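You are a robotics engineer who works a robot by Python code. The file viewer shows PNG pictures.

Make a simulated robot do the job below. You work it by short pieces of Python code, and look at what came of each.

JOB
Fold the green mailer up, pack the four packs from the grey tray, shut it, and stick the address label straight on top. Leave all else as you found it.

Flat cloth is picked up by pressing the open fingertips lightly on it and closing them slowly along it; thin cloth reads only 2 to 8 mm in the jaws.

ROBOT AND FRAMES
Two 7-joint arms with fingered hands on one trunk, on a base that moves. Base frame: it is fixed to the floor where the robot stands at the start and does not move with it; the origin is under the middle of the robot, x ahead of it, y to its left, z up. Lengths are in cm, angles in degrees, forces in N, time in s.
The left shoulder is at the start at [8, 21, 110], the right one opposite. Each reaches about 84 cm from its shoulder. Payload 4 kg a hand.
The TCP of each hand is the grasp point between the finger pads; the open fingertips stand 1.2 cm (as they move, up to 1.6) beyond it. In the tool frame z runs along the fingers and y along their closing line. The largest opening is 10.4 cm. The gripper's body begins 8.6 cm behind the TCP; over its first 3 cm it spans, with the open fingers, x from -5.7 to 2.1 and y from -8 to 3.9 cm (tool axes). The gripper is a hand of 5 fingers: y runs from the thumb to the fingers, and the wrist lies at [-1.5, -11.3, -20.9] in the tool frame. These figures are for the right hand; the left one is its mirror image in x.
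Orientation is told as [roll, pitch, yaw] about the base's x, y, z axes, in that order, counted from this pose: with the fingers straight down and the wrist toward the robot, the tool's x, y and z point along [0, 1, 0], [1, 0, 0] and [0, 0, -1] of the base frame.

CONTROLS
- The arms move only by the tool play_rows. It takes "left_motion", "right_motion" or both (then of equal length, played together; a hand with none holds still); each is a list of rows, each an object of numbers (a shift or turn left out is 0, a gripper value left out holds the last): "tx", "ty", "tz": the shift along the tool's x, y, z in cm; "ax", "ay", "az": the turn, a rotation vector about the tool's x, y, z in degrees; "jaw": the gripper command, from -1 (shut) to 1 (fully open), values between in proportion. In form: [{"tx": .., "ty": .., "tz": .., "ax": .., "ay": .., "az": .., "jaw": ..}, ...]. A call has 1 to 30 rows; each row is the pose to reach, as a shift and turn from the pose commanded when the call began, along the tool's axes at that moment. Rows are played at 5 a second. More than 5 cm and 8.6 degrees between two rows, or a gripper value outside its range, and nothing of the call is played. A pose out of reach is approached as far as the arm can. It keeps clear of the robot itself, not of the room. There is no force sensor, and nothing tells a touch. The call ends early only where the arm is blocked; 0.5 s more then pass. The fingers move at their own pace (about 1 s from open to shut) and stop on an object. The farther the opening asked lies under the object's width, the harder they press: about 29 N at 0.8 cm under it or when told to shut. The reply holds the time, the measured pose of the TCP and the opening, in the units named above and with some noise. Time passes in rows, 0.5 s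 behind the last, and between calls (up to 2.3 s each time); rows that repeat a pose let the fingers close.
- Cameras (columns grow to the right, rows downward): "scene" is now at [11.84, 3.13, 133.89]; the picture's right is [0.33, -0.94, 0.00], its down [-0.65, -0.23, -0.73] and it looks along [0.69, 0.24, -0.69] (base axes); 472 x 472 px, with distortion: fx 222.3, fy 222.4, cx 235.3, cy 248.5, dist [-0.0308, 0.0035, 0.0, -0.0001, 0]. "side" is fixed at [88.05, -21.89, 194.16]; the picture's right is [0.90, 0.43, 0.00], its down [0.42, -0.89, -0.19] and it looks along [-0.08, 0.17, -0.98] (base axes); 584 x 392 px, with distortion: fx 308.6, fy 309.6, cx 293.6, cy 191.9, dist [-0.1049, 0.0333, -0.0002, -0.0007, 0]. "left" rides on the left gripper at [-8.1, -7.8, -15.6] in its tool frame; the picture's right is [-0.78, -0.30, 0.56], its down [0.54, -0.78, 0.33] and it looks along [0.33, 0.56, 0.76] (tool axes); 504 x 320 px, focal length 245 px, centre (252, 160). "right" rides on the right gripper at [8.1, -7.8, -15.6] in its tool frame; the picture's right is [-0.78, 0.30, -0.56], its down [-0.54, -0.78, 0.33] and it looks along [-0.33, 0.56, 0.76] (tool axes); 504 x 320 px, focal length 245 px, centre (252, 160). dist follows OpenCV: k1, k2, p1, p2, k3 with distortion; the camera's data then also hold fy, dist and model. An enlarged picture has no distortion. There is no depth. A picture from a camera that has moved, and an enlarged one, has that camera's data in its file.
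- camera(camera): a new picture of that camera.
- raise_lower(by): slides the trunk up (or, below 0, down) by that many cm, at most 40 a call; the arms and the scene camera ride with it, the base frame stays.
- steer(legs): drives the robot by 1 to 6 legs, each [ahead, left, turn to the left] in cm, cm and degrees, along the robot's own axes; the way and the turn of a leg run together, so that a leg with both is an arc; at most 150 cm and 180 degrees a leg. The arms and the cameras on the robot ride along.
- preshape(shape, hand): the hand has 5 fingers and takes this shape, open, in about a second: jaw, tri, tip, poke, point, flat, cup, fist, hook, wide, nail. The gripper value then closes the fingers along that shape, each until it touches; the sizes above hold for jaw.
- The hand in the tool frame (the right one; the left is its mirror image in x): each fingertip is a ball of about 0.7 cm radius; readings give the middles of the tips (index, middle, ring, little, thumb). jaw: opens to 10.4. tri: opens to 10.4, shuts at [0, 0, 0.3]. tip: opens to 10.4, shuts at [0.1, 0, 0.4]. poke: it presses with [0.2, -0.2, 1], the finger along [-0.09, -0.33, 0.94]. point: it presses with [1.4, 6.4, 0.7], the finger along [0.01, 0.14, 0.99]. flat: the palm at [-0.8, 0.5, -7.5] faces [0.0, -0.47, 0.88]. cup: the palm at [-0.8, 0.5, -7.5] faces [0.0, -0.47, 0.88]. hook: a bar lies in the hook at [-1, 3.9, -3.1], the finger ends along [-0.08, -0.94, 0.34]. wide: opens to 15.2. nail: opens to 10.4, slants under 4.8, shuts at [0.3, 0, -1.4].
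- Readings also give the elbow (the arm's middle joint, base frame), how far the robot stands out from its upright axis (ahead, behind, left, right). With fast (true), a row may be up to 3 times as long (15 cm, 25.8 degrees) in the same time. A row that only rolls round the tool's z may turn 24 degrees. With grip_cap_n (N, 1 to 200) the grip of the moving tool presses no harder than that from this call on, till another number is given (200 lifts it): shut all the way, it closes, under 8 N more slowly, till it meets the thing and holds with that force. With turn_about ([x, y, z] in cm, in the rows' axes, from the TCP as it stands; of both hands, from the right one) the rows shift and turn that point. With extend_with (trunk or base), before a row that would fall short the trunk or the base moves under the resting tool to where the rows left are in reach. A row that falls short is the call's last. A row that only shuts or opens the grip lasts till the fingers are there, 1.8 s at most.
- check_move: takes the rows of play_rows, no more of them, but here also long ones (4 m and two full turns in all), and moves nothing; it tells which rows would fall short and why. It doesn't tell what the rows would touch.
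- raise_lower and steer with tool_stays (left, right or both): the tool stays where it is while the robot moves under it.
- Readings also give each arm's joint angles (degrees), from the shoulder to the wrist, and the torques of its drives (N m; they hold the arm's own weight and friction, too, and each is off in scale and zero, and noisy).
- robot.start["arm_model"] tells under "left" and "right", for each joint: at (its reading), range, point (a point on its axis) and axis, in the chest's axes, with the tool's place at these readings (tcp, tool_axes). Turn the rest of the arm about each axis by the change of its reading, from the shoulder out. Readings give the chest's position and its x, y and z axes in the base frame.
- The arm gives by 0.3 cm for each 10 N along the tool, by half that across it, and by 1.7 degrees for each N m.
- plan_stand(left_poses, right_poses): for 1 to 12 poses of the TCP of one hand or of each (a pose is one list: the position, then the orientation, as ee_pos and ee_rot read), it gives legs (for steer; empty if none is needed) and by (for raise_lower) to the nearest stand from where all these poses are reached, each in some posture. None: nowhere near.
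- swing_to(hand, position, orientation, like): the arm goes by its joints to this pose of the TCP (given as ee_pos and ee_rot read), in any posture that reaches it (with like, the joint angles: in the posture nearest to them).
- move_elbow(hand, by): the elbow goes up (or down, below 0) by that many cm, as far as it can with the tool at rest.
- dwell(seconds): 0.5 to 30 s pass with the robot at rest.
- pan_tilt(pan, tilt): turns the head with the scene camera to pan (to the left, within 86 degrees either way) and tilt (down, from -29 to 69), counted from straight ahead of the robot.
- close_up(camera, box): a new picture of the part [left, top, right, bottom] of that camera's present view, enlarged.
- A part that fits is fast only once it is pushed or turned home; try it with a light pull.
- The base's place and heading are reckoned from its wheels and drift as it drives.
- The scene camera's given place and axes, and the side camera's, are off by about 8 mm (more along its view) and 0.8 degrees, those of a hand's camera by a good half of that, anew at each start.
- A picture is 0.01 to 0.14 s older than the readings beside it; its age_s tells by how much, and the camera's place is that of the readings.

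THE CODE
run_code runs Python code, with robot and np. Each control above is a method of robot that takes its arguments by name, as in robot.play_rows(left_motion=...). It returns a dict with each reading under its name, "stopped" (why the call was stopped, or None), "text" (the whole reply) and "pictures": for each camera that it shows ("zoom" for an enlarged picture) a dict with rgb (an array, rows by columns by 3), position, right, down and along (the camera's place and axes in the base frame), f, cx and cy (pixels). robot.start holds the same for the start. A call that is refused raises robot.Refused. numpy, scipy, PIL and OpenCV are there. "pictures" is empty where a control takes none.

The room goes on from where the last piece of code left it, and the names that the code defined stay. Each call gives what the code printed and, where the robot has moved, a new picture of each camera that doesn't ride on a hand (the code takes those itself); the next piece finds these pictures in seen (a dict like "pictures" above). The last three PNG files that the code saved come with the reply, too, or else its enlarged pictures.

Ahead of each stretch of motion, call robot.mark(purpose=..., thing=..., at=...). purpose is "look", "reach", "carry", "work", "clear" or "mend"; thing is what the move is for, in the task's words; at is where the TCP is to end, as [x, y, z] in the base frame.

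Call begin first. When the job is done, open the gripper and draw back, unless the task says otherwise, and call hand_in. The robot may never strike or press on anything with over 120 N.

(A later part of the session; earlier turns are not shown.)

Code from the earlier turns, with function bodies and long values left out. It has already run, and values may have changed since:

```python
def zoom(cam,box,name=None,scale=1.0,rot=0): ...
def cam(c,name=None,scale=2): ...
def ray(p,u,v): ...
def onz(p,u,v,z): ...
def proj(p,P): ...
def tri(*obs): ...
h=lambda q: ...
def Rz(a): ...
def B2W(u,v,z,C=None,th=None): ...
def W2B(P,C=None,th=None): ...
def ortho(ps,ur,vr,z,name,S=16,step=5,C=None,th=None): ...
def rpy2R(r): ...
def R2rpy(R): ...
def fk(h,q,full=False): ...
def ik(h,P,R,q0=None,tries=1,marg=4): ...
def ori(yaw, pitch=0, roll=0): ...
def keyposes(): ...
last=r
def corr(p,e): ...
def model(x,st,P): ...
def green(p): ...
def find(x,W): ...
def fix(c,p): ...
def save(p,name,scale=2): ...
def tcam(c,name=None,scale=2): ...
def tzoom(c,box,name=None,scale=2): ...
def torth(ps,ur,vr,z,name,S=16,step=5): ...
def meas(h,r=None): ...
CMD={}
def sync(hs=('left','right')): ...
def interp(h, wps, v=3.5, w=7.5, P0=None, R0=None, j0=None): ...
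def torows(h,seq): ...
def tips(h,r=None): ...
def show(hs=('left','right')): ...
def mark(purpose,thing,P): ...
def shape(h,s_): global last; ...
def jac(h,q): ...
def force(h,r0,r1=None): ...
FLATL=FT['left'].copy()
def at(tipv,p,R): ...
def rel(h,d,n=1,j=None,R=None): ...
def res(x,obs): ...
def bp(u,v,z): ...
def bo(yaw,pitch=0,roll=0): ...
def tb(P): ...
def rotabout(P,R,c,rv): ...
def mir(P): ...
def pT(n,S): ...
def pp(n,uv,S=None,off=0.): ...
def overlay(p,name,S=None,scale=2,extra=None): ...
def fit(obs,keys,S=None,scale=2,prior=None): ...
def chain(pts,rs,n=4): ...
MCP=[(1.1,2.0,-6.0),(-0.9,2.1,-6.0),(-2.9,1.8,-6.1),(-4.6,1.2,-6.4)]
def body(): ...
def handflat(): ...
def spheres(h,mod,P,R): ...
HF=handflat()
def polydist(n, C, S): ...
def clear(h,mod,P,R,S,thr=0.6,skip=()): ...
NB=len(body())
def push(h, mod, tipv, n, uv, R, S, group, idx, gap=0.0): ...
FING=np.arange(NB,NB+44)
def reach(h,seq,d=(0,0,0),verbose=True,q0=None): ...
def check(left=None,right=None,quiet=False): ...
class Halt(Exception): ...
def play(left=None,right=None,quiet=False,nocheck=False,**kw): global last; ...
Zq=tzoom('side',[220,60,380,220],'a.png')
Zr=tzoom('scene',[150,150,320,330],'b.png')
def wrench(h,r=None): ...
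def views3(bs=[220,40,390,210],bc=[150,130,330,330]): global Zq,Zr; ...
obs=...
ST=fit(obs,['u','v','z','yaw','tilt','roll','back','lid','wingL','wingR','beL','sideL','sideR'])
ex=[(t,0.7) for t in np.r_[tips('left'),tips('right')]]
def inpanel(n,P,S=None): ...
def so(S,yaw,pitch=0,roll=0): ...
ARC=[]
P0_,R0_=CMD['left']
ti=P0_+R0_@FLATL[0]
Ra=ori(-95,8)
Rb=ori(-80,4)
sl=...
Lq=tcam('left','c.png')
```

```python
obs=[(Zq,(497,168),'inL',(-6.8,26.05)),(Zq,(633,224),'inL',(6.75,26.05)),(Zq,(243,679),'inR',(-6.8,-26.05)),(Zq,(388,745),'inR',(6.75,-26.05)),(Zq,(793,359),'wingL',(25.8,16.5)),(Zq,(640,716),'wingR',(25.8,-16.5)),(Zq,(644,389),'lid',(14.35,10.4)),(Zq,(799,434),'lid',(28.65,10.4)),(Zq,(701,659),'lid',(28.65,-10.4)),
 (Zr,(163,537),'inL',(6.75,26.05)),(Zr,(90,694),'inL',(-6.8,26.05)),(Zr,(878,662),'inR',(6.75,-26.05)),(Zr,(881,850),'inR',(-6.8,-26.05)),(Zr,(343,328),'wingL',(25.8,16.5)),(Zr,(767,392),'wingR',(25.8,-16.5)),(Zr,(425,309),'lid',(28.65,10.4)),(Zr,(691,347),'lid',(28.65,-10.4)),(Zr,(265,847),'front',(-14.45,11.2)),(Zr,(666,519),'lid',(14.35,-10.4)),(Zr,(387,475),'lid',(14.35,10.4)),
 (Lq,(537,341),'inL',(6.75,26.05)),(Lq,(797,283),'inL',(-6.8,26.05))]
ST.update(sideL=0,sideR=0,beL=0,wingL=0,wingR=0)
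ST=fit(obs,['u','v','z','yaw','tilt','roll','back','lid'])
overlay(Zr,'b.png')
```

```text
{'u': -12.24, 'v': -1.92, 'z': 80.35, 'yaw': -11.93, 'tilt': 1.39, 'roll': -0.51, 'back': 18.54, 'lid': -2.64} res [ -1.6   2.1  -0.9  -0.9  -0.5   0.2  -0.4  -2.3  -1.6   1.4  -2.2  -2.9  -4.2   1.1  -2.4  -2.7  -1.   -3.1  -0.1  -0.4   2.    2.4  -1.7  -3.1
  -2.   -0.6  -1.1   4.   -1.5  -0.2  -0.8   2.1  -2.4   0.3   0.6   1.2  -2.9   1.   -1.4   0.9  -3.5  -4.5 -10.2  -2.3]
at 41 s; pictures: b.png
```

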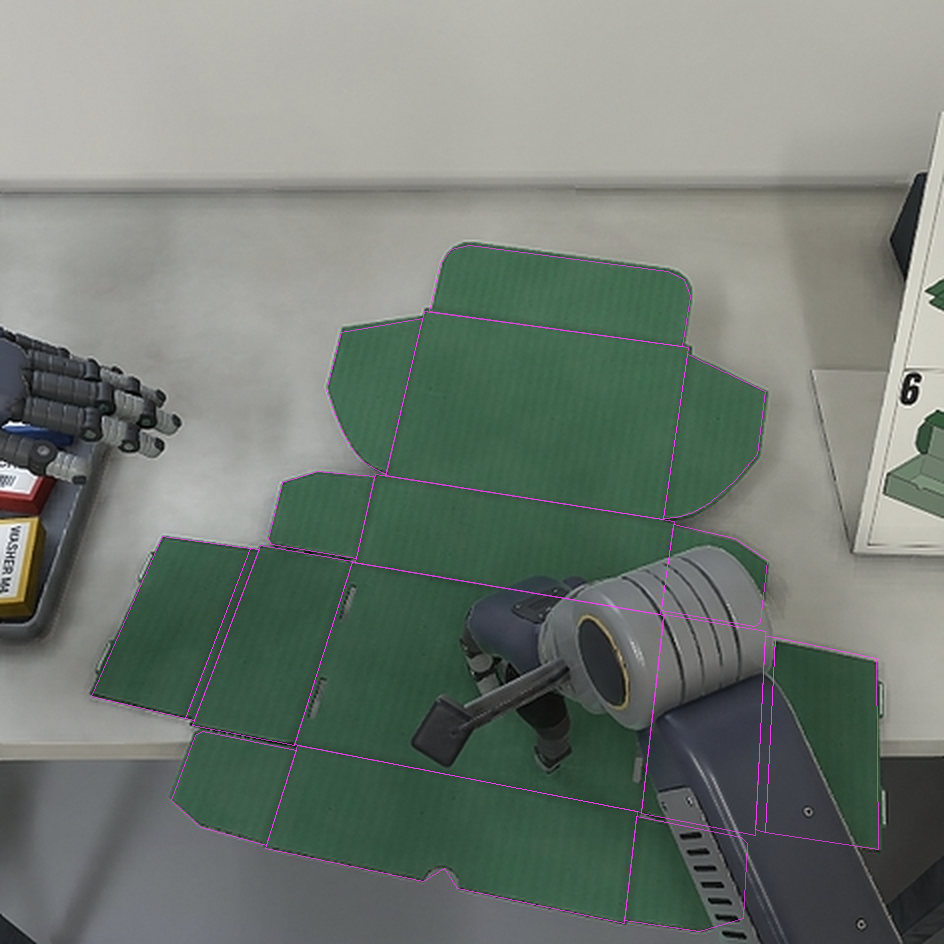

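```python
obs=[(Zq,(500,166),'inL',(-6.8,26.05)),(Zq,(245,682),'inR',(-6.8,-26.05)),(Zq,(383,743),'inR',(6.75,-26.05)),
 (Zr,(166,532),'inL',(6.75,26.05)),(Zr,(91,687),'inL',(-6.8,26.05)),(Zr,(879,666),'inR',(6.75,-26.05)),(Zr,(877,853),'inR',(-6.8,-26.05)),(Zr,(262,349),'wingL',(25.8,16.5)),(Zr,(811,428),'wingR',(25.8,-16.5)),(Zr,(357,315),'lid',(28.65,10.4)),(Zr,(714,370),'lid',(28.65,-10.4)),(Zr,(262,842),'front',(-14.45,11.2)),(Zr,(671,543),'lid',(14.35,-10.4)),(Zr,(364,488),'lid',(14.35,10.4)),(Zq,(468,628),'wingR',(20.6,-16.5))]
Sx=fit(obs[:-1],['u','v','z','yaw','tilt','roll','back','lid','wingL'],S=dict(ST,back=70))
Zr2=tzoom('scene',[150,130,330,330]);print(np.abs(Zr2['rgb'].astype(int)-Zr['rgb']).mean())
print(proj(Zq,pp('tuck',[(35.1,7.95),(35.1,-7.95)],Sx))*2)
```

```text
{'u': -12.14, 'v': -1.96, 'z': 80.42, 'yaw': -12.59, 'tilt': 0.36, 'roll': 0.15, 'back': 78.16, 'lid': 4.57, 'wingL': 8.93} res [-0.5  2.1 -4.1 -4.1  2.4  0.5 -0.8 -1.2  0.4  0.8 -3.  -1.8  0.3 -0.1 -1.5 -0.5  0.6 -0.8  1.3  0.2  1.4  0.9  1.2 -0.2 -2.3 -0.2  2.7  1.1]
0.800052966101695
[[618.79 257.01]
 [521.56 458.51]]
at 41 s; pictures: 125_zoom.png
```

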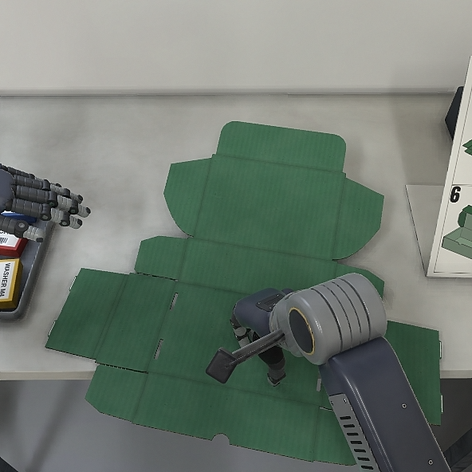

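```python
ST.update(z=80.2,tilt=0,roll=0,back=20)
BX=[ST['u'],ST['v'],ST['yaw']]
def handjaw(op):
    # op: opening in cm; fingers arch from the knuckles to the tips
    o=body();y=op/2+0.7
    T=[(0.6,y,0.4),(-1.1,y,0.38),(-2.75,y+0.1,0.03),(-4.25,y+0.25-0.05*op,-1.25)]
    for m_,t in zip(MCP,T):
        pip=(0.5*(m_[0]+t[0]),3.0+0.28*op,-2.7-0.08*op+min(0,t[2]*0.6));o+=chain([m_,pip,t],[0.95,0.85,0.72],5)
    o+=chain([(0.6,-3.3,-9.0),(0.3,-3.6-0.1*op,-4.6),(0,-y-0.1,0.28)],[1.9,1.3,0.85],5)
    return o
HS=handjaw(0)
def hh(mL,PL,RL,mR,PR,RR):
    a,ra=spheres('left',mL,PL,RL);b,rb=spheres('right',mR,PR,RR)
    return round(float((np.linalg.norm(a[:,None]-b[None],axis=-1)-ra[:,None]-rb[None]).min()),2)
RH=bo(80,-4);PH=at((-0.25,0.7,0.4),bp(2.2,1.5,0.75),RH)
print(PH)
ARC=[]
for th,pi in [(0,33),(15,33),(30,32),(45,30),(60,28),(75,25),(90,22),(105,19),(118,16),(131,13),(143,10)]:
    S=dict(ST,front=th);R=bo(-30,pi)
    P=push('left',HF,FLATL[1],'front',(-12.9,2.0),R,S,['front','feL'],np.arange(NB,len(HF)));ARC.append((P,R,1.0))
    print(th,tb(P+R@FLATL[1]),clear('left',HF,P,R,S),clear('right',HS,PH,RH,S,1.0,skip=('base',)),hh(HF,P,R,HS,PH,RH))
R=ARC[0][1]
pre=[(at(FLATL[1],bp(-12,17,7.5),bo(-45,20)),bo(-45,20),1.0),(at(FLATL[1],bp(-17,6,3),bo(-33,30)),bo(-33,30),1.0),(at(FLATL[1],bp(-16.3,3.5,-1.5),R),R,1.0,2),(ARC[0][0]+[0,0,-0.5],R,1.0,2)]
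sl=interp('left',pre,v=4.3,w=8.2)
for a,b,_ in sl: print(tb(a+b@FLATL[1]),clear('left',HF,a,b,ST,1.0))
sr=interp('right',[rel('right',(0.3,0.3,1.8)),(PH+[0,0,1.5],RH,-1.0,7),(PH+[0,0,1.0],RH,-1.0,2),(PH+[0,0,-0.7],RH,-1.0,3)])
print(len(sl),len(sr),check(sl+ARC,sr));reach('left',sl+ARC);reach('right',sr);
```

```text
[-10.25  -1.44  81.5 ]
0 [-12.9    2.    -0.92] {'front': (-0.0, 47)} {'table': (0.23, 36)} 12.92
15 [-12.92   2.     0.53] {'front': (-0.0, 47)} {'table': (0.23, 36)} 12.84
30 [-12.6   2.    1.9] {'front': (0.01, 58)} {'table': (0.23, 36)} 12.42
45 [-11.94   2.     3.14] {'front': (-0.02, 58)} {'table': (0.23, 36)} 11.61
60 [-11.03   2.     4.15] {'front': (0.03, 58)} {'table': (0.23, 36)} 10.46
75 [-9.81  2.    4.95] {'front': (-0.01, 58)} {'table': (0.23, 36)} 9.09
90 [-8.42  2.    5.4 ] {'front': (-0.01, 58)} {'table': (0.23, 36)} 7.64
105 [-6.91  2.    5.46] {'front': (-0.02, 58)} {'table': (0.23, 36)} 6.13
118 [-5.63  2.    5.19] {'front': (-0.0, 58)} {'table': (0.23, 36)} 4.93
131 [-4.41  2.    4.59] {'front': (-0.01, 58)} {'table': (0.23, 36)} 3.94
143 [-3.5   2.    3.86] {'front': (0.0, 47)} {'table': (0.23, 36)} 3.15
[ 5.69 22.97 10.4 ] {}
[ 2.84 21.89  9.94] {}
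[-0.05 20.85  9.47] {}
[-2.98 19.84  9.  ] {}
[-5.95 18.87  8.51] {}
[-8.95 17.92  8.01] {}
[-12.   17.    7.5] {}
[-13.19  14.23   6.4 ] {}
[-14.41  11.47   5.28] {}
[-15.69   8.73   4.15] {}
[-17.   6.   3.] {}
[-16.64   4.75   0.75] {}
[-16.3   3.5  -1.5] {}
[-14.6    2.75  -1.46] {'front': (0.55, 47)}
[-12.9    2.    -1.42] {'front': (0.5, 47)}
15 13 True
left max err 0.00 qmin [  25.  -45.  -27.   61.   25. -109. -130.] qmax [ 57.  45.   4. 117.  77. -55. -53.]
right max err 0.00 qmin [-14.   9. -13.  80.   3. -85. -50.] qmax [ -4.  25. -10. 104.  31. -82.  -3.]
at 41 s; pictures: scene, side
```

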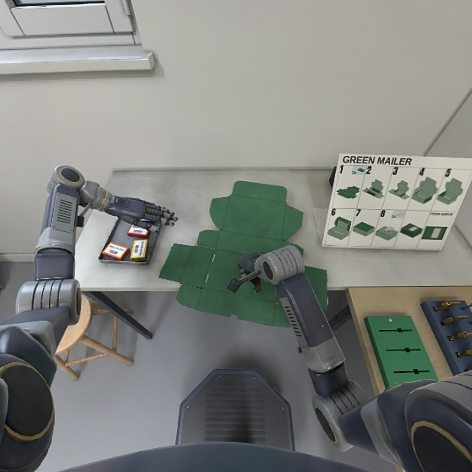

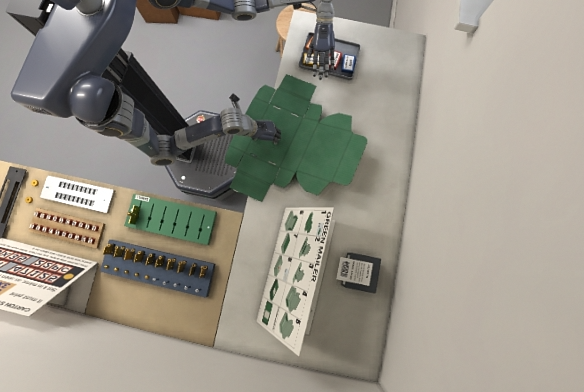

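```python
ARC=[];THS=[(0,33),(14,33),(28,32),(43,30),(58,28),(74,25),(90,22),(104,19),(118,16),(131,13),(143,10)]
for th,pi in THS:
    S=dict(ST,front=th);R=bo(-30,pi);rr=6.15-1.55*th/143
    P=push('left',HF,FLATL[1],'front',(-7.4-rr,3.2),R,S,['front','feL'],np.arange(NB,len(HF)));ARC.append((P,R,1.0))
R=ARC[0][1]
pre=[(at(FLATL[1],bp(-12,17,7.5),bo(-45,20)),bo(-45,20),1.0),(at(FLATL[1],bp(-17,7,3),bo(-33,30)),bo(-33,30),1.0),(at(FLATL[1],bp(-16.3,4.7,-1.5),R),R,1.0,2),(ARC[0][0]+[0,0,-0.5],R,1.0,1)]
sl=interp('left',pre,v=4.3,w=8.2)
mark('reach','front wall of the green mailer',sl[-1][0])
play(sl,sr);print(tb(tips('right')),tb(tips('left')));rF=last
mark('work','front wall of the green mailer',ARC[6][0])
play(left=ARC[:7]);show(['right']);print(tb(tips('left')),force('left',rF))
views3();Rq=tcam('right','c.png')
```

```text
left pos [-31.13   8.26  71.5 ] err [ 0.28 -0.23  0.02] rerr [-0.25  0.22 -0.09] w 9.6 
   q [  76.8  -41.6   -7.6   90.5   56.5  -90.2 -133.7] tq [ 0.17 -4.39 -0.79  4.2   0.95 -0.9  -0.04]
right pos [-9.99 -1.32 81.41] err [0.27 0.11 0.61] rerr [ 0.15 -0.7   0.07] w 0.0 
   q [ -7.   23.5  -9.1  80.9  29.4 -82.6 -50.9] tq [ 0.54  3.99  0.08  1.43 -0.29 -0.99 -0.12]
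[[1.5  1.13 0.86]
 [3.33 1.17 0.87]
 [4.89 0.94 1.11]
 [6.4  0.89 2.24]
 [2.44 1.24 1.12]] [[-15.42   1.68  -1.46]
 [-13.18   3.05  -1.5 ]
 [-13.07   5.37  -1.54]
 [-14.     8.55  -2.  ]
 [-20.76   1.42  -1.81]]
left pos [-27.44   8.27  79.63] err [-0.1  -0.01  0.02] rerr [ 0.   -0.    0.23] w 9.6 
   q [  77.5  -51.7  -23.2  114.9   39.6  -83.2 -112.9] tq [ 0.47 -5.96 -2.9   5.53  2.04 -0.26 -0.03]
right pos [-9.97 -1.47 81.28] err [ 0.28 -0.04  0.48] rerr [ 0.19 -0.61  0.26] w 0.0 
   q [ -6.9  23.6  -9.1  80.8  29.4 -82.6 -51. ] tq [ 0.58  3.89  0.17  2.51 -0.45 -0.77 -0.11]
[[-10.7    1.81   5.26]
 [ -8.4    3.3    5.44]
 [ -8.38   5.52   5.16]
 [ -9.48   8.79   5.15]
 [-16.03   1.52   5.76]] [-3.41  1.41 -5.29]
at 48 s; pictures: scene, side, a.png, b.png, c.png
```

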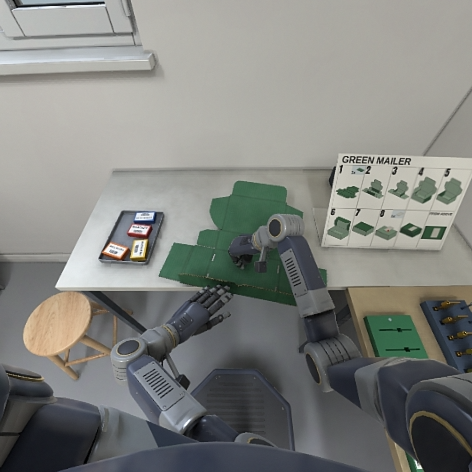

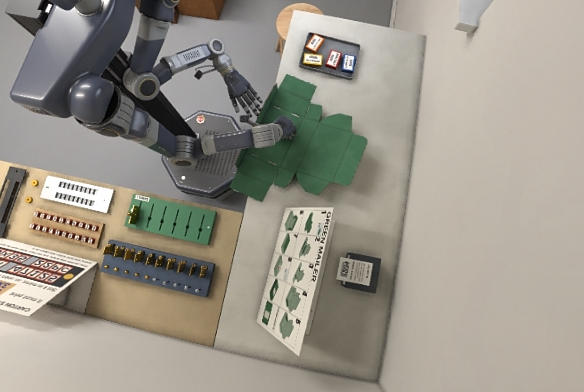

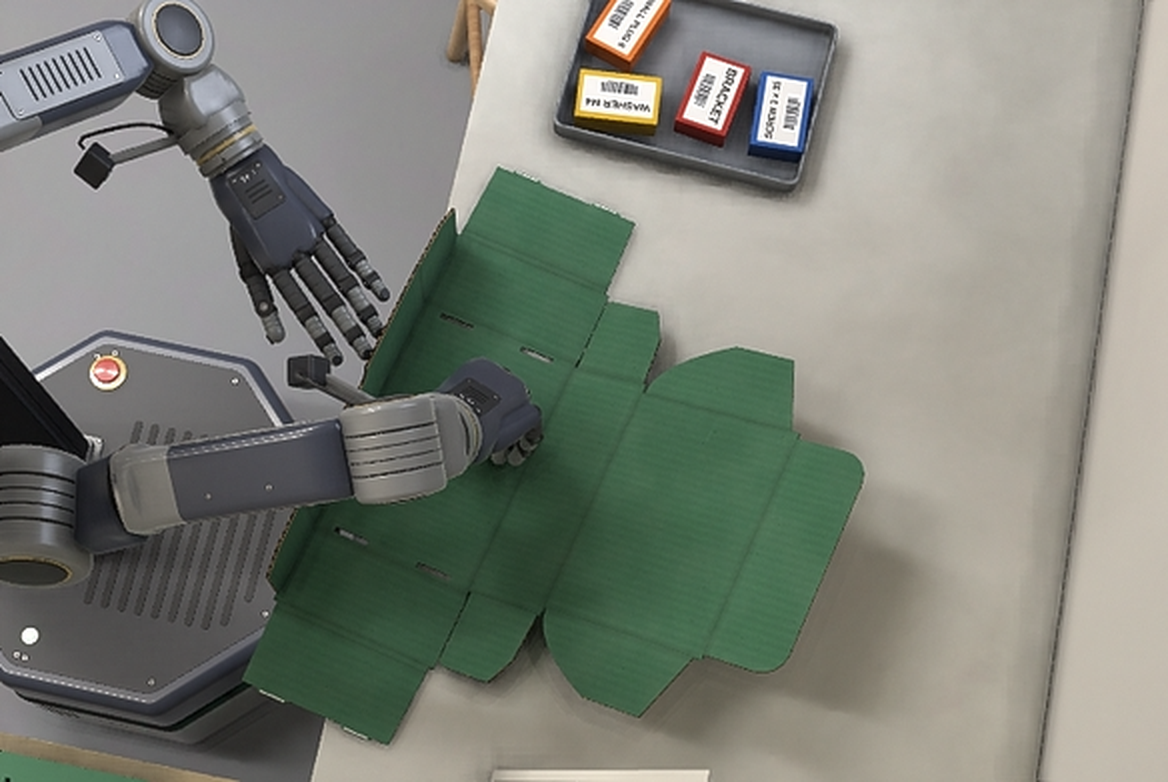

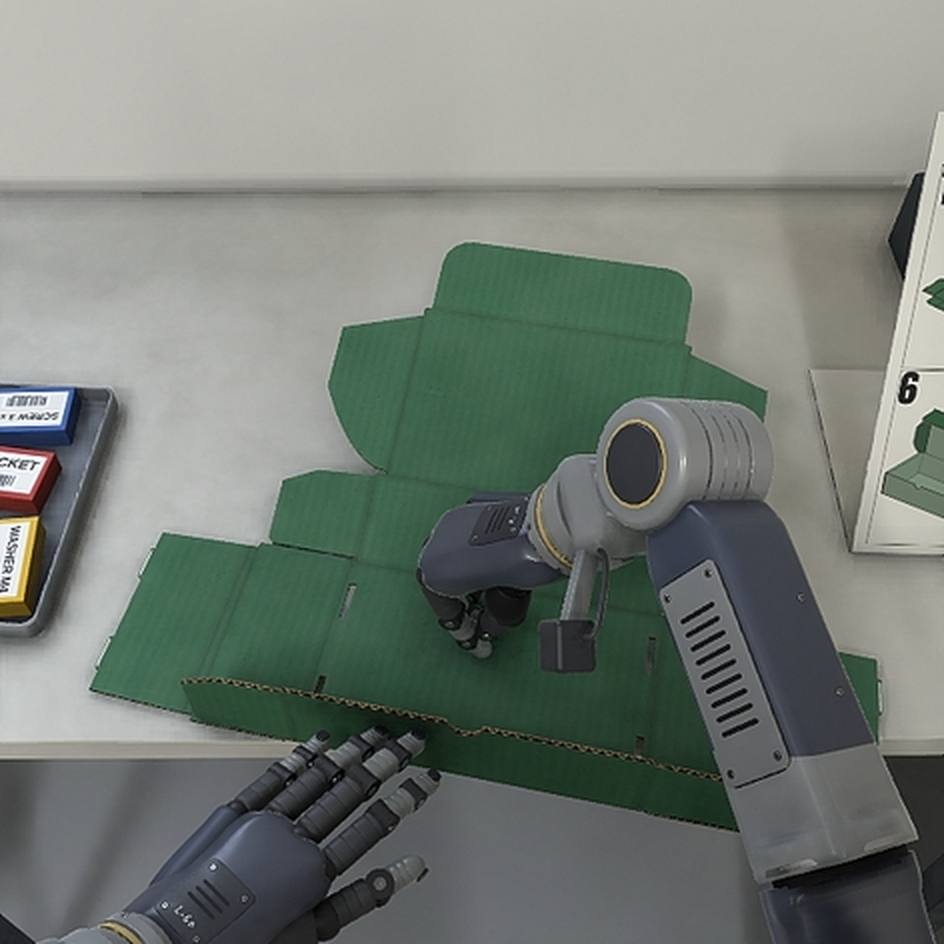

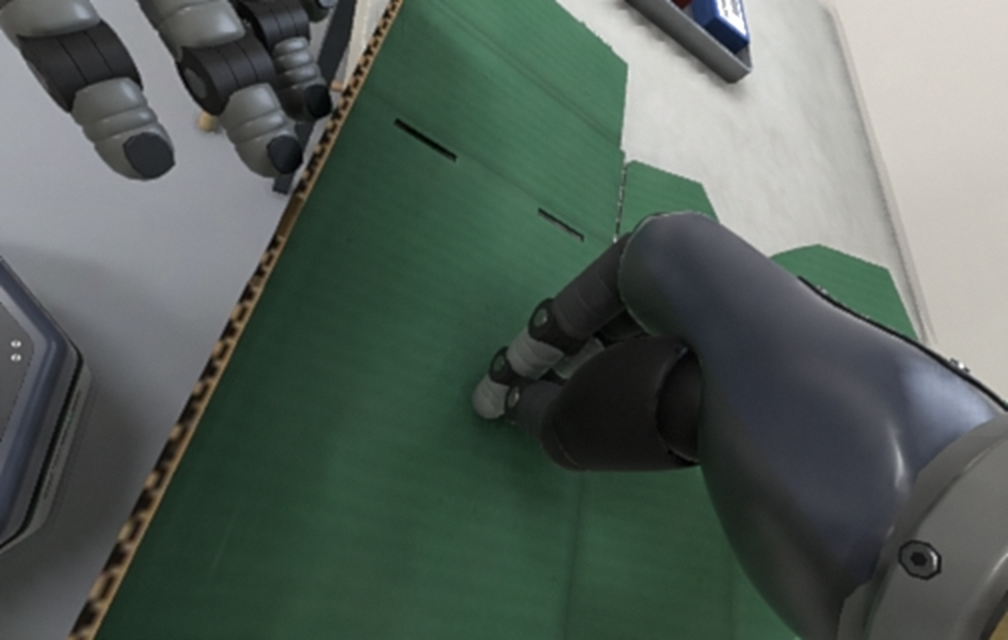

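```python
mark('work','front wall of the green mailer',ARC[-1][0])
play(left=ARC[7:]+[ARC[-1]]);print(tb(tips('left')),force('left',rF))
Zp=tzoom('scene',[170,220,310,320],'c.png')
R=ARC[6][1];back=(at(FLATL[1],bp(-10.3,3.6,5.2),R),R,1.0)
play(left=[ARC[8],ARC[7],ARC[6],back]);print(tb(tips('left')),force('left',rF))
Zq=tzoom('side',[220,60,340,200],'a.png');Zr=tzoom('scene',[170,220,310,320],'b.png')
```

```text
left pos [-23.87   8.01  80.14] err [ 0.1  -0.06  0.25] rerr [-0.96 -0.48 -0.14] w 9.6 
   q [ 82.5 -51.6 -41.5 115.8  17.  -77.5 -98.5] tq [ 0.16 -5.5  -2.35  3.94  0.8   0.25  0.04]
[[ -6.32   1.79   4.15]
 [ -4.31   3.03   3.82]
 [ -3.84   5.57   4.13]
 [ -4.93   8.68   4.58]
 [-11.49   1.45   5.51]] [-4.5   2.01  0.71]
left pos [-29.02   8.9   79.81] err [ 0.08 -0.16  0.07] rerr [-0.4  -0.17  0.06] w 9.6 
   q [  75.9  -51.7  -18.7  116.    42.5  -85.6 -114.4] tq [ 0.35 -4.95 -2.06  4.93  1.21 -0.53 -0.02]
[[-12.41   2.12   5.5 ]
 [-10.19   3.56   5.27]
 [ -9.99   5.94   5.19]
 [-11.19   9.1    5.34]
 [-17.74   1.85   5.97]] [-2.18  0.65 -2.24]
at 51 s; pictures: scene, side, c.png, a.png, b.png
```

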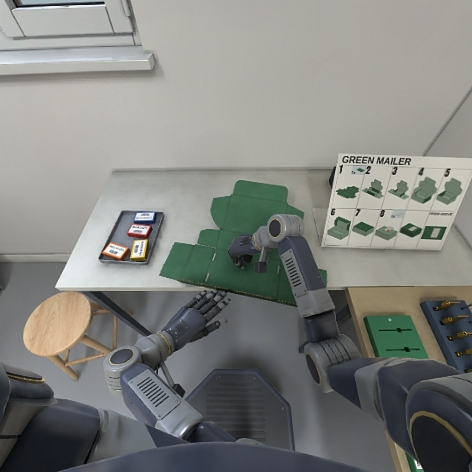

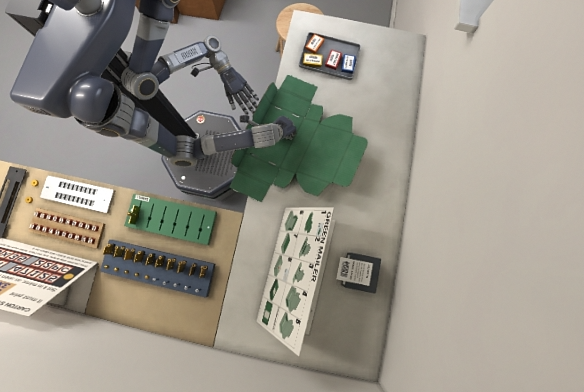

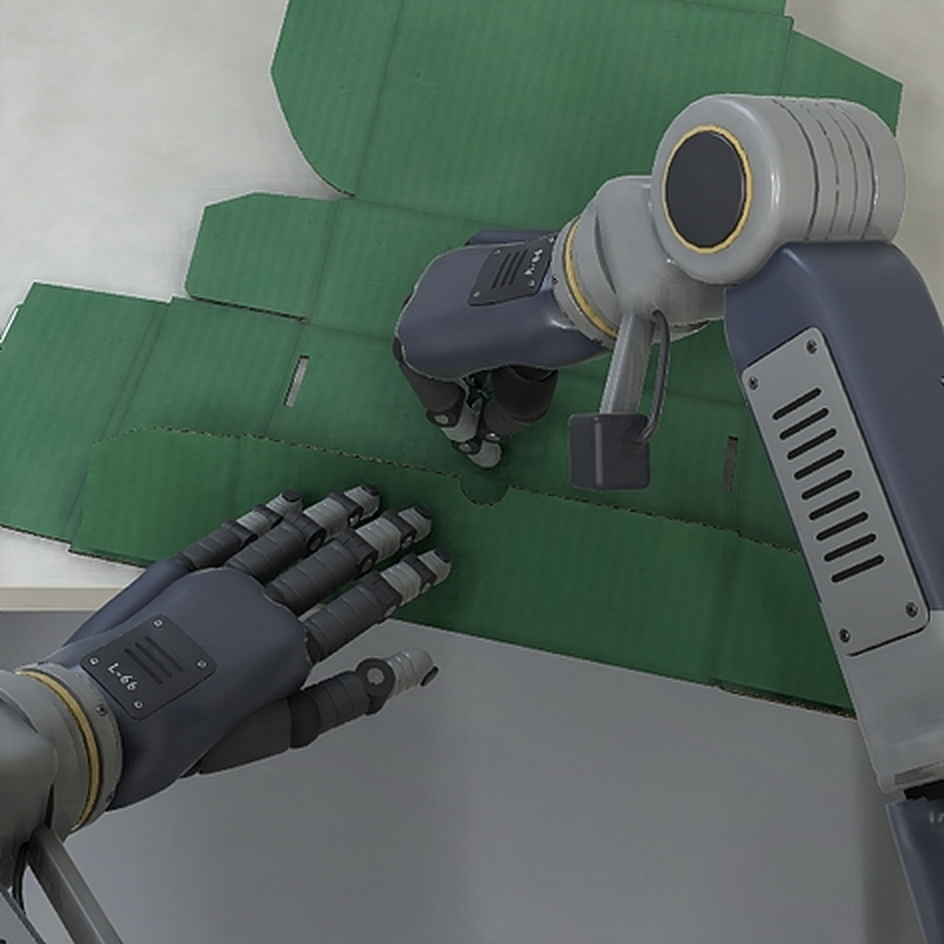

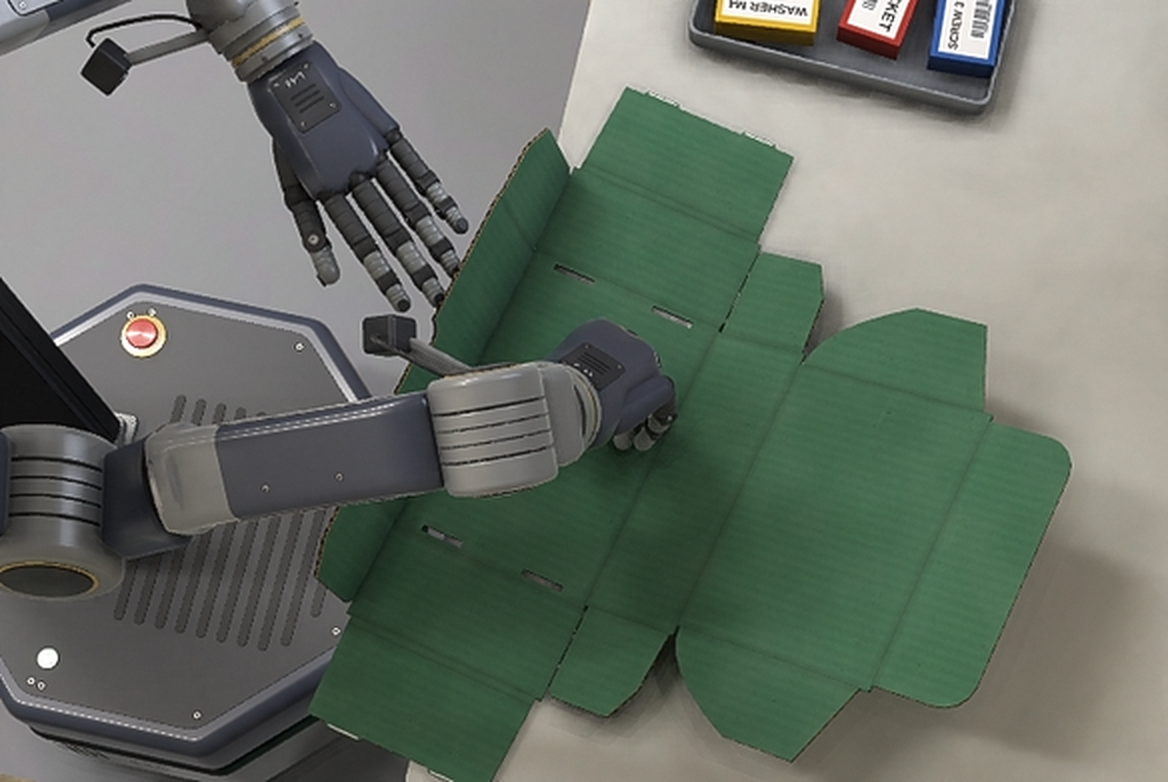

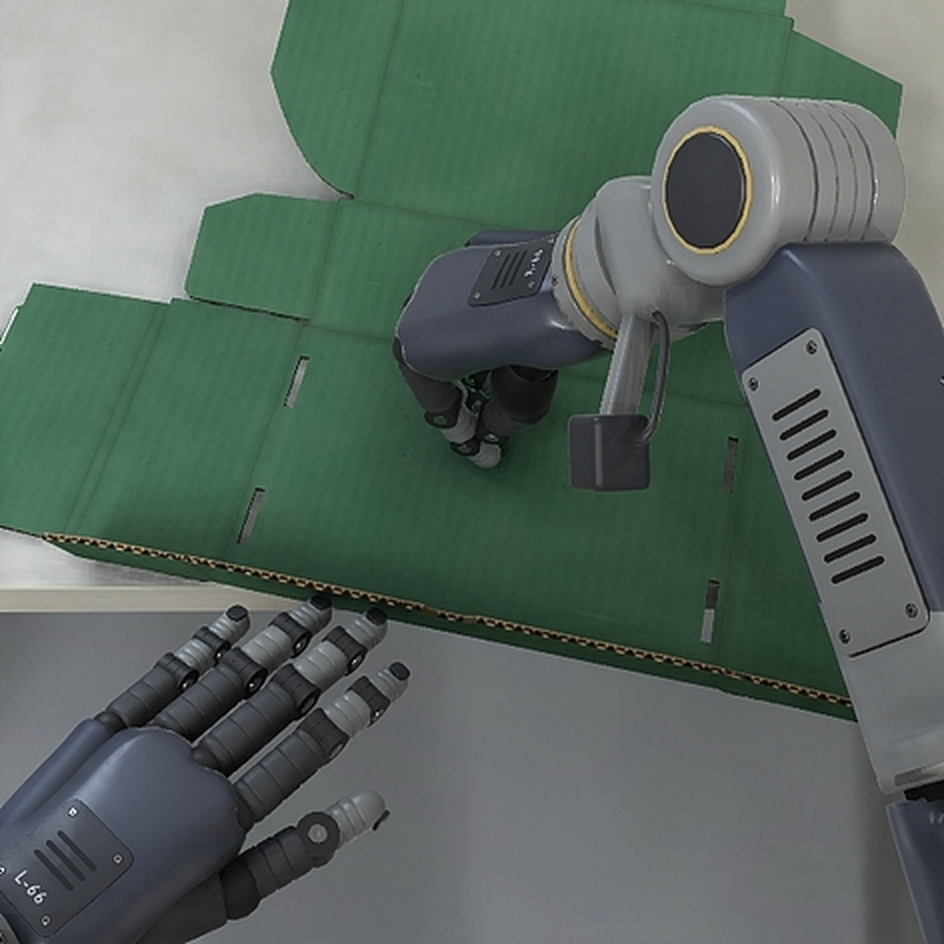

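```python
obs=[(Zq,(627,87),'inL',(-6.8,26.05)),(Zq,(794,158),'inL',(6.75,26.05)),(Zq,(309,713),'inR',(-6.8,-26.05)),(Zq,(986,326),'wingL',(25.8,16.5)),(Zq,(792,762),'wingR',(25.8,-16.5)),(Zq,(548,129),'feL',(-12.7,18.1)),(Zq,(316,574),'feR',(-12.7,-18.1)),
 (Zr,(35,284),'inL',(6.75,26.05)),(Zr,(205,206),'beL',(12.55,18.1)),(Zr,(902,84),'wingR',(25.8,-16.5)),(Zr,(307,321),'back',(7.5,11.2)),(Zr,(45,536),'feL',(-12.7,18.1)),(Zr,(430,611),'front',(-14.45,1.05)),(Zr,(477,620),'front',(-14.45,-1.05))]
ST=fit(obs,['u','v','yaw','back','front'],S=dict(ST,front=75))
Sx=fit([(Zp,(461,478),'front',(-14.45,1.05)),(Zp,(509,487),'front',(-14.45,-1.05)),(Zp,(92,443),'feL',(-12.7,18.1))],['front'],S=dict(ST,front=130))
print([polydist('front',t[None],ST)[1][0].round(2) for t in tips('left')])
tzoom('scene',[200,270,250,320],'a.png');tcam('right','b.png');tzoom('side',[235,85,275,125],'c.png')
```

```text
{'u': -11.84, 'v': -2.12, 'yaw': -12.55, 'back': 21.52, 'front': 70.38} res [-0.8  2.3 -0.8  0.5  1.4  0.2 -1.   0.4 -0.9 -2.9 -0.7  0.4  1.   3.8  0.9 -0.5  1.5  1.7 -2.3  0.2  3.8  0.4  1.1 -1.3 -4.9 -0.5 -1.6  0.9]
{'front': 131.04} res [ 0.1  0.1 -1.3  0.2  0.9 -0. ]
[np.float64(-3.26), np.float64(-1.26), np.float64(-1.13), np.float64(-2.23), np.float64(-8.13)]
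at 51 s; pictures: a.png, b.png, c.png
```

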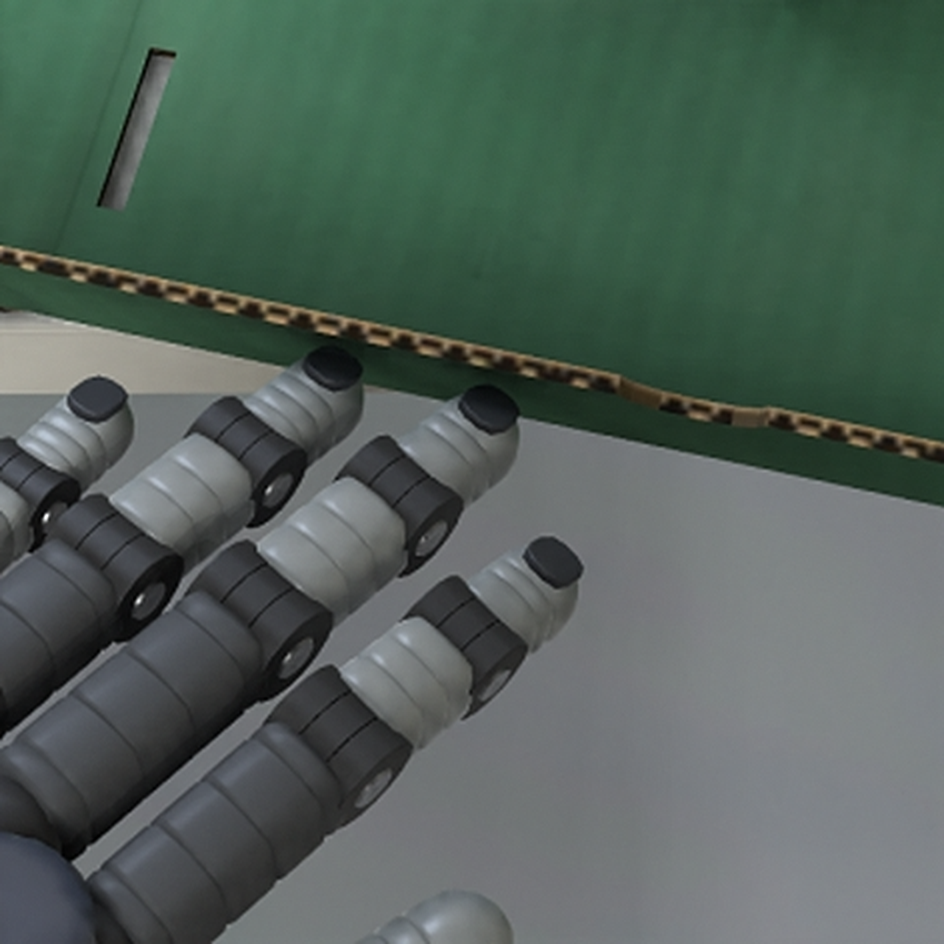

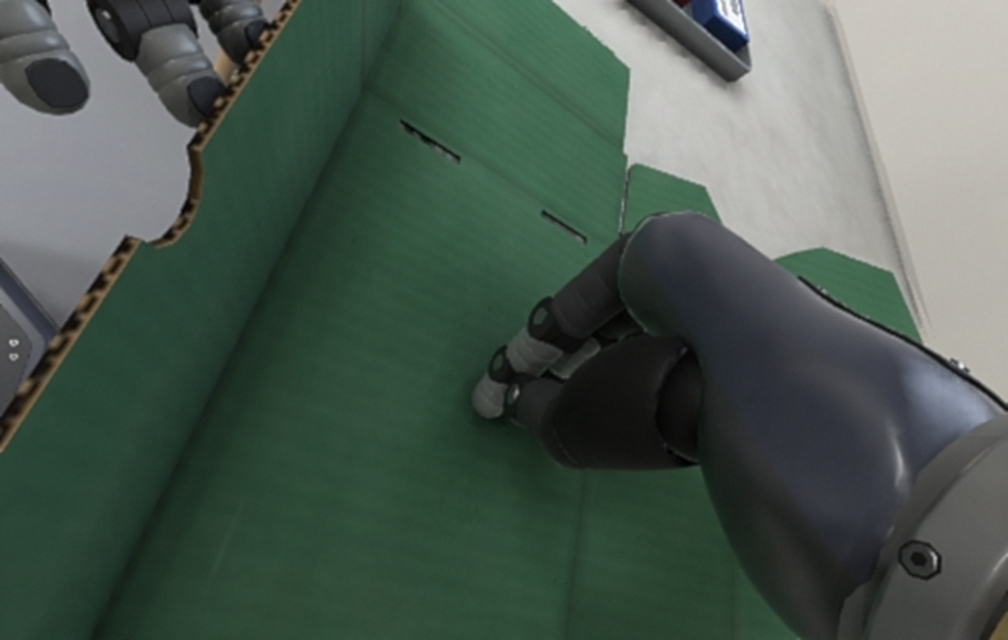

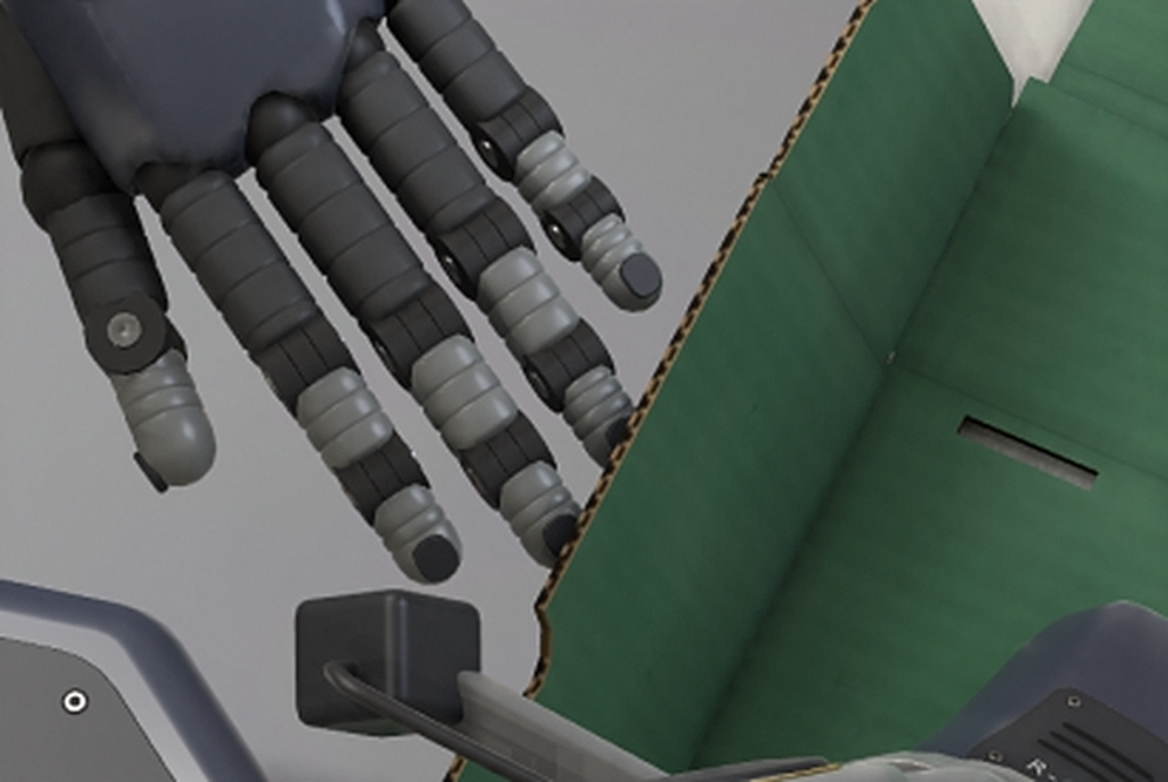

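```python
BX=[ST['u'],ST['v'],ST['yaw']]
def frontpose(th,pi,rr,v=3.4):
    S=dict(ST,front=th);R=bo(-30,pi)
    return (push('left',HF,FLATL[1],'front',(-7.4-rr,v),R,S,['front','feL'],np.arange(NB,len(HF))),R,1.0)
A2=[frontpose(*a) for a in [(90,20,5.6),(108,16,5.5),(126,12,5.4),(141,8,5.3),(155,4,5.2),(167,0,5.1)]]
for (P,R,_) in A2: print(tb(P+R@FLATL[1]),hh(HF,P,R,HS,*meas('right')),clear('left',HF,P,R,dict(ST,front=180),skip=('front','feL')))
mark('work','front wall of the green mailer',A2[-1][0])
play(left=A2+[A2[-1]]);print(tb(tips('left')),force('left',rF))
Zp=tzoom('scene',[170,220,310,320],'c.png');Rq=tcam('right','b.png')
```

```text
[-8.42  3.4   5.5 ] 7.52 {}
[-6.62  3.4   5.43] 5.76 {}
[-4.93  3.4   4.78] 4.28 {}
[-3.8   3.4   3.87] 3.47 {}
[-3.03  3.4   2.84] 2.79 {}
[-2.62  3.4   1.85] 2.42 {}
left pos [-22.12   8.09  81.01] err [ 0.1  -0.1   0.77] rerr [-1.58 -2.89 -0.23] w 9.6 
   q [ 84.6 -49.7 -54.3 114.9   1.8 -76.4 -86.8] tq [ 0.12 -4.66 -1.18  0.91 -0.36  0.9   0.18]
[[-4.74  1.88  3.74]
 [-2.55  2.98  3.76]
 [-2.13  5.62  3.95]
 [-3.21  8.83  4.61]
 [-9.74  1.41  5.62]] [-8.68  3.54 12.3 ]
at 53 s; pictures: scene, side, c.png, b.png
```

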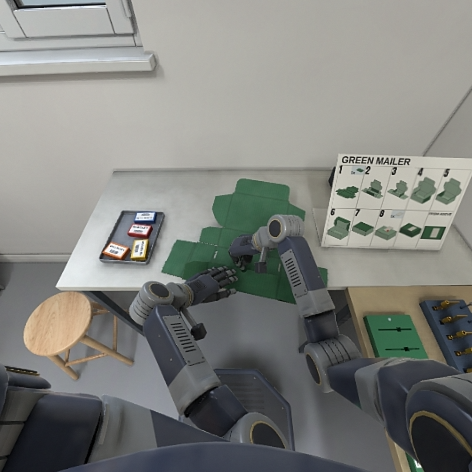

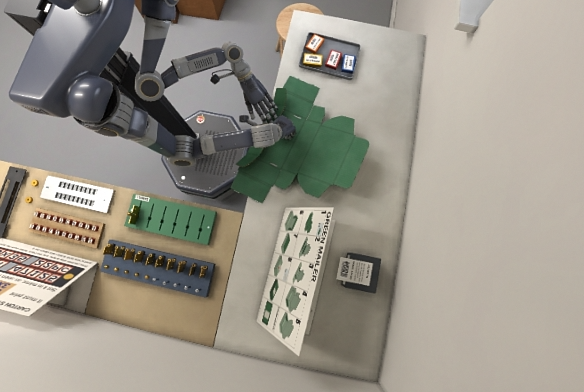

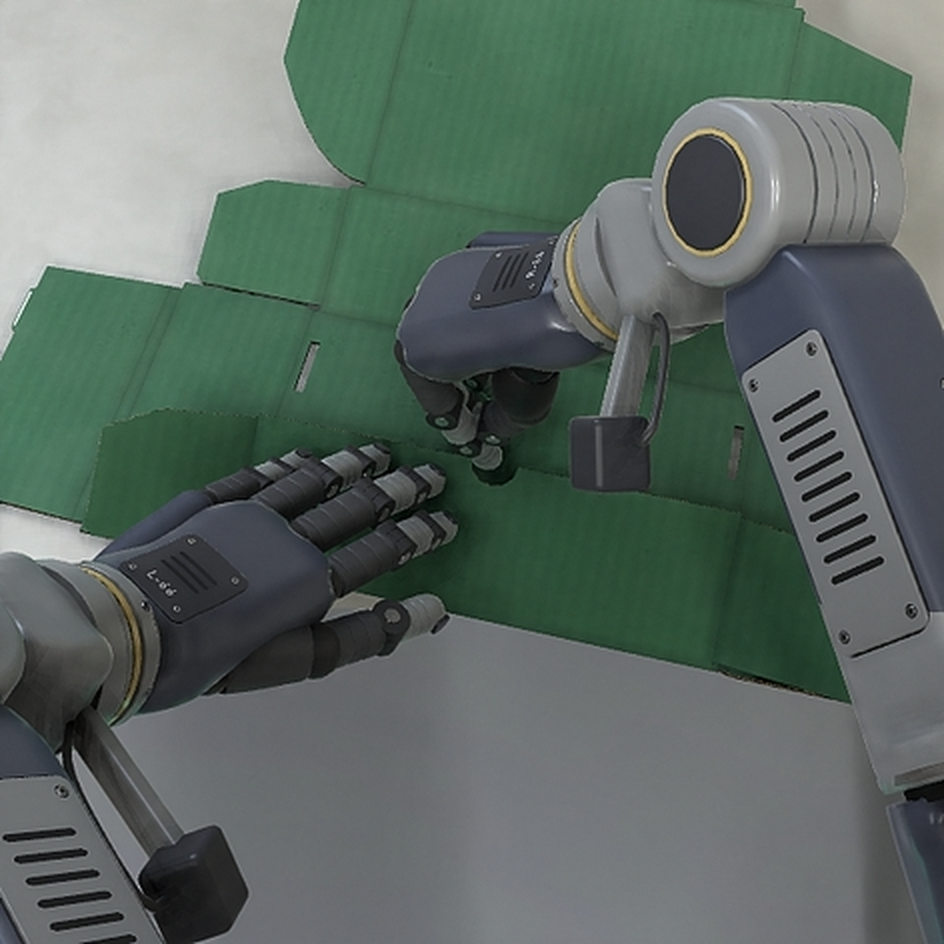

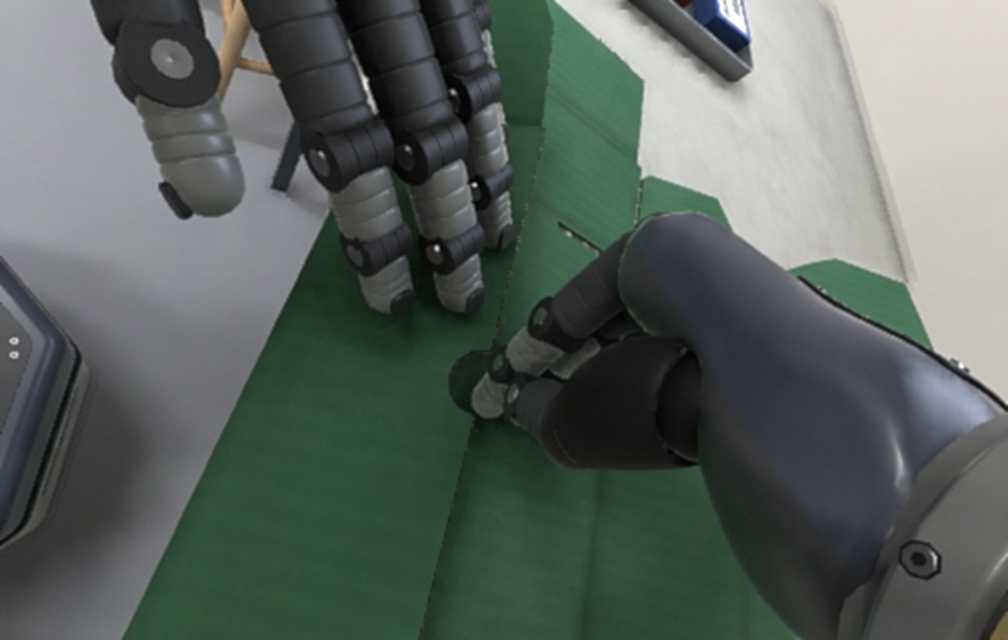

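```python
Zq=tzoom('side',[220,60,340,200],'a.png');Lq=tcam('left','b.png')
obs=[(Zp,(48,267),'inL',(6.75,26.05)),(Zp,(217,193),'beL',(12.55,18.1)),(Zp,(912,76),'wingR',(25.8,-16.5)),(Zp,(318,306),'back',(7.5,11.2)),(Zp,(517,468),'front',(-14.45,-1.05)),(Zp,(103,428),'feL',(-12.7,18.1)),(Zp,(165,408),'feL',(-14.0,15.6)),(Zp,(259,415),'front',(-14.45,11.2)),(Zp,(742,513),'front',(-14.45,-11.2)),(Zp,(80,532),'sideL',(-7.45,18.55)),
(Rq,(641,79),'inL',(6.75,26.05)),(Rq,(494,349),'front',(-14.45,1.05)),(Rq,(473,418),'front',(-14.45,-1.05)),(Rq,(544,126),'front',(-14.45,11.2))]
Sx=fit(obs,['u','v','yaw','back','front','feL'],S=dict(ST,front=140))
overlay(Zp,'c.png',Sx)
```

```text
{'u': -11.08, 'v': -2.32, 'yaw': -13.29, 'back': 22.95, 'front': 142.27, 'feL': -29.21} res [ 0.  -0.5 -0.2 -0.4 -3.9 -2.   1.2  0.6 -1.6 -3.8 -1.1  2.1 -3.1  0.8 -1.9 -3.6 -2.7 -3.   2.8 -4.6 -1.6  6.7 -8.1  4.1 -3.3 -0.9 -1.3  2.1]
at 53 s; pictures: a.png, b.png, c.png
```

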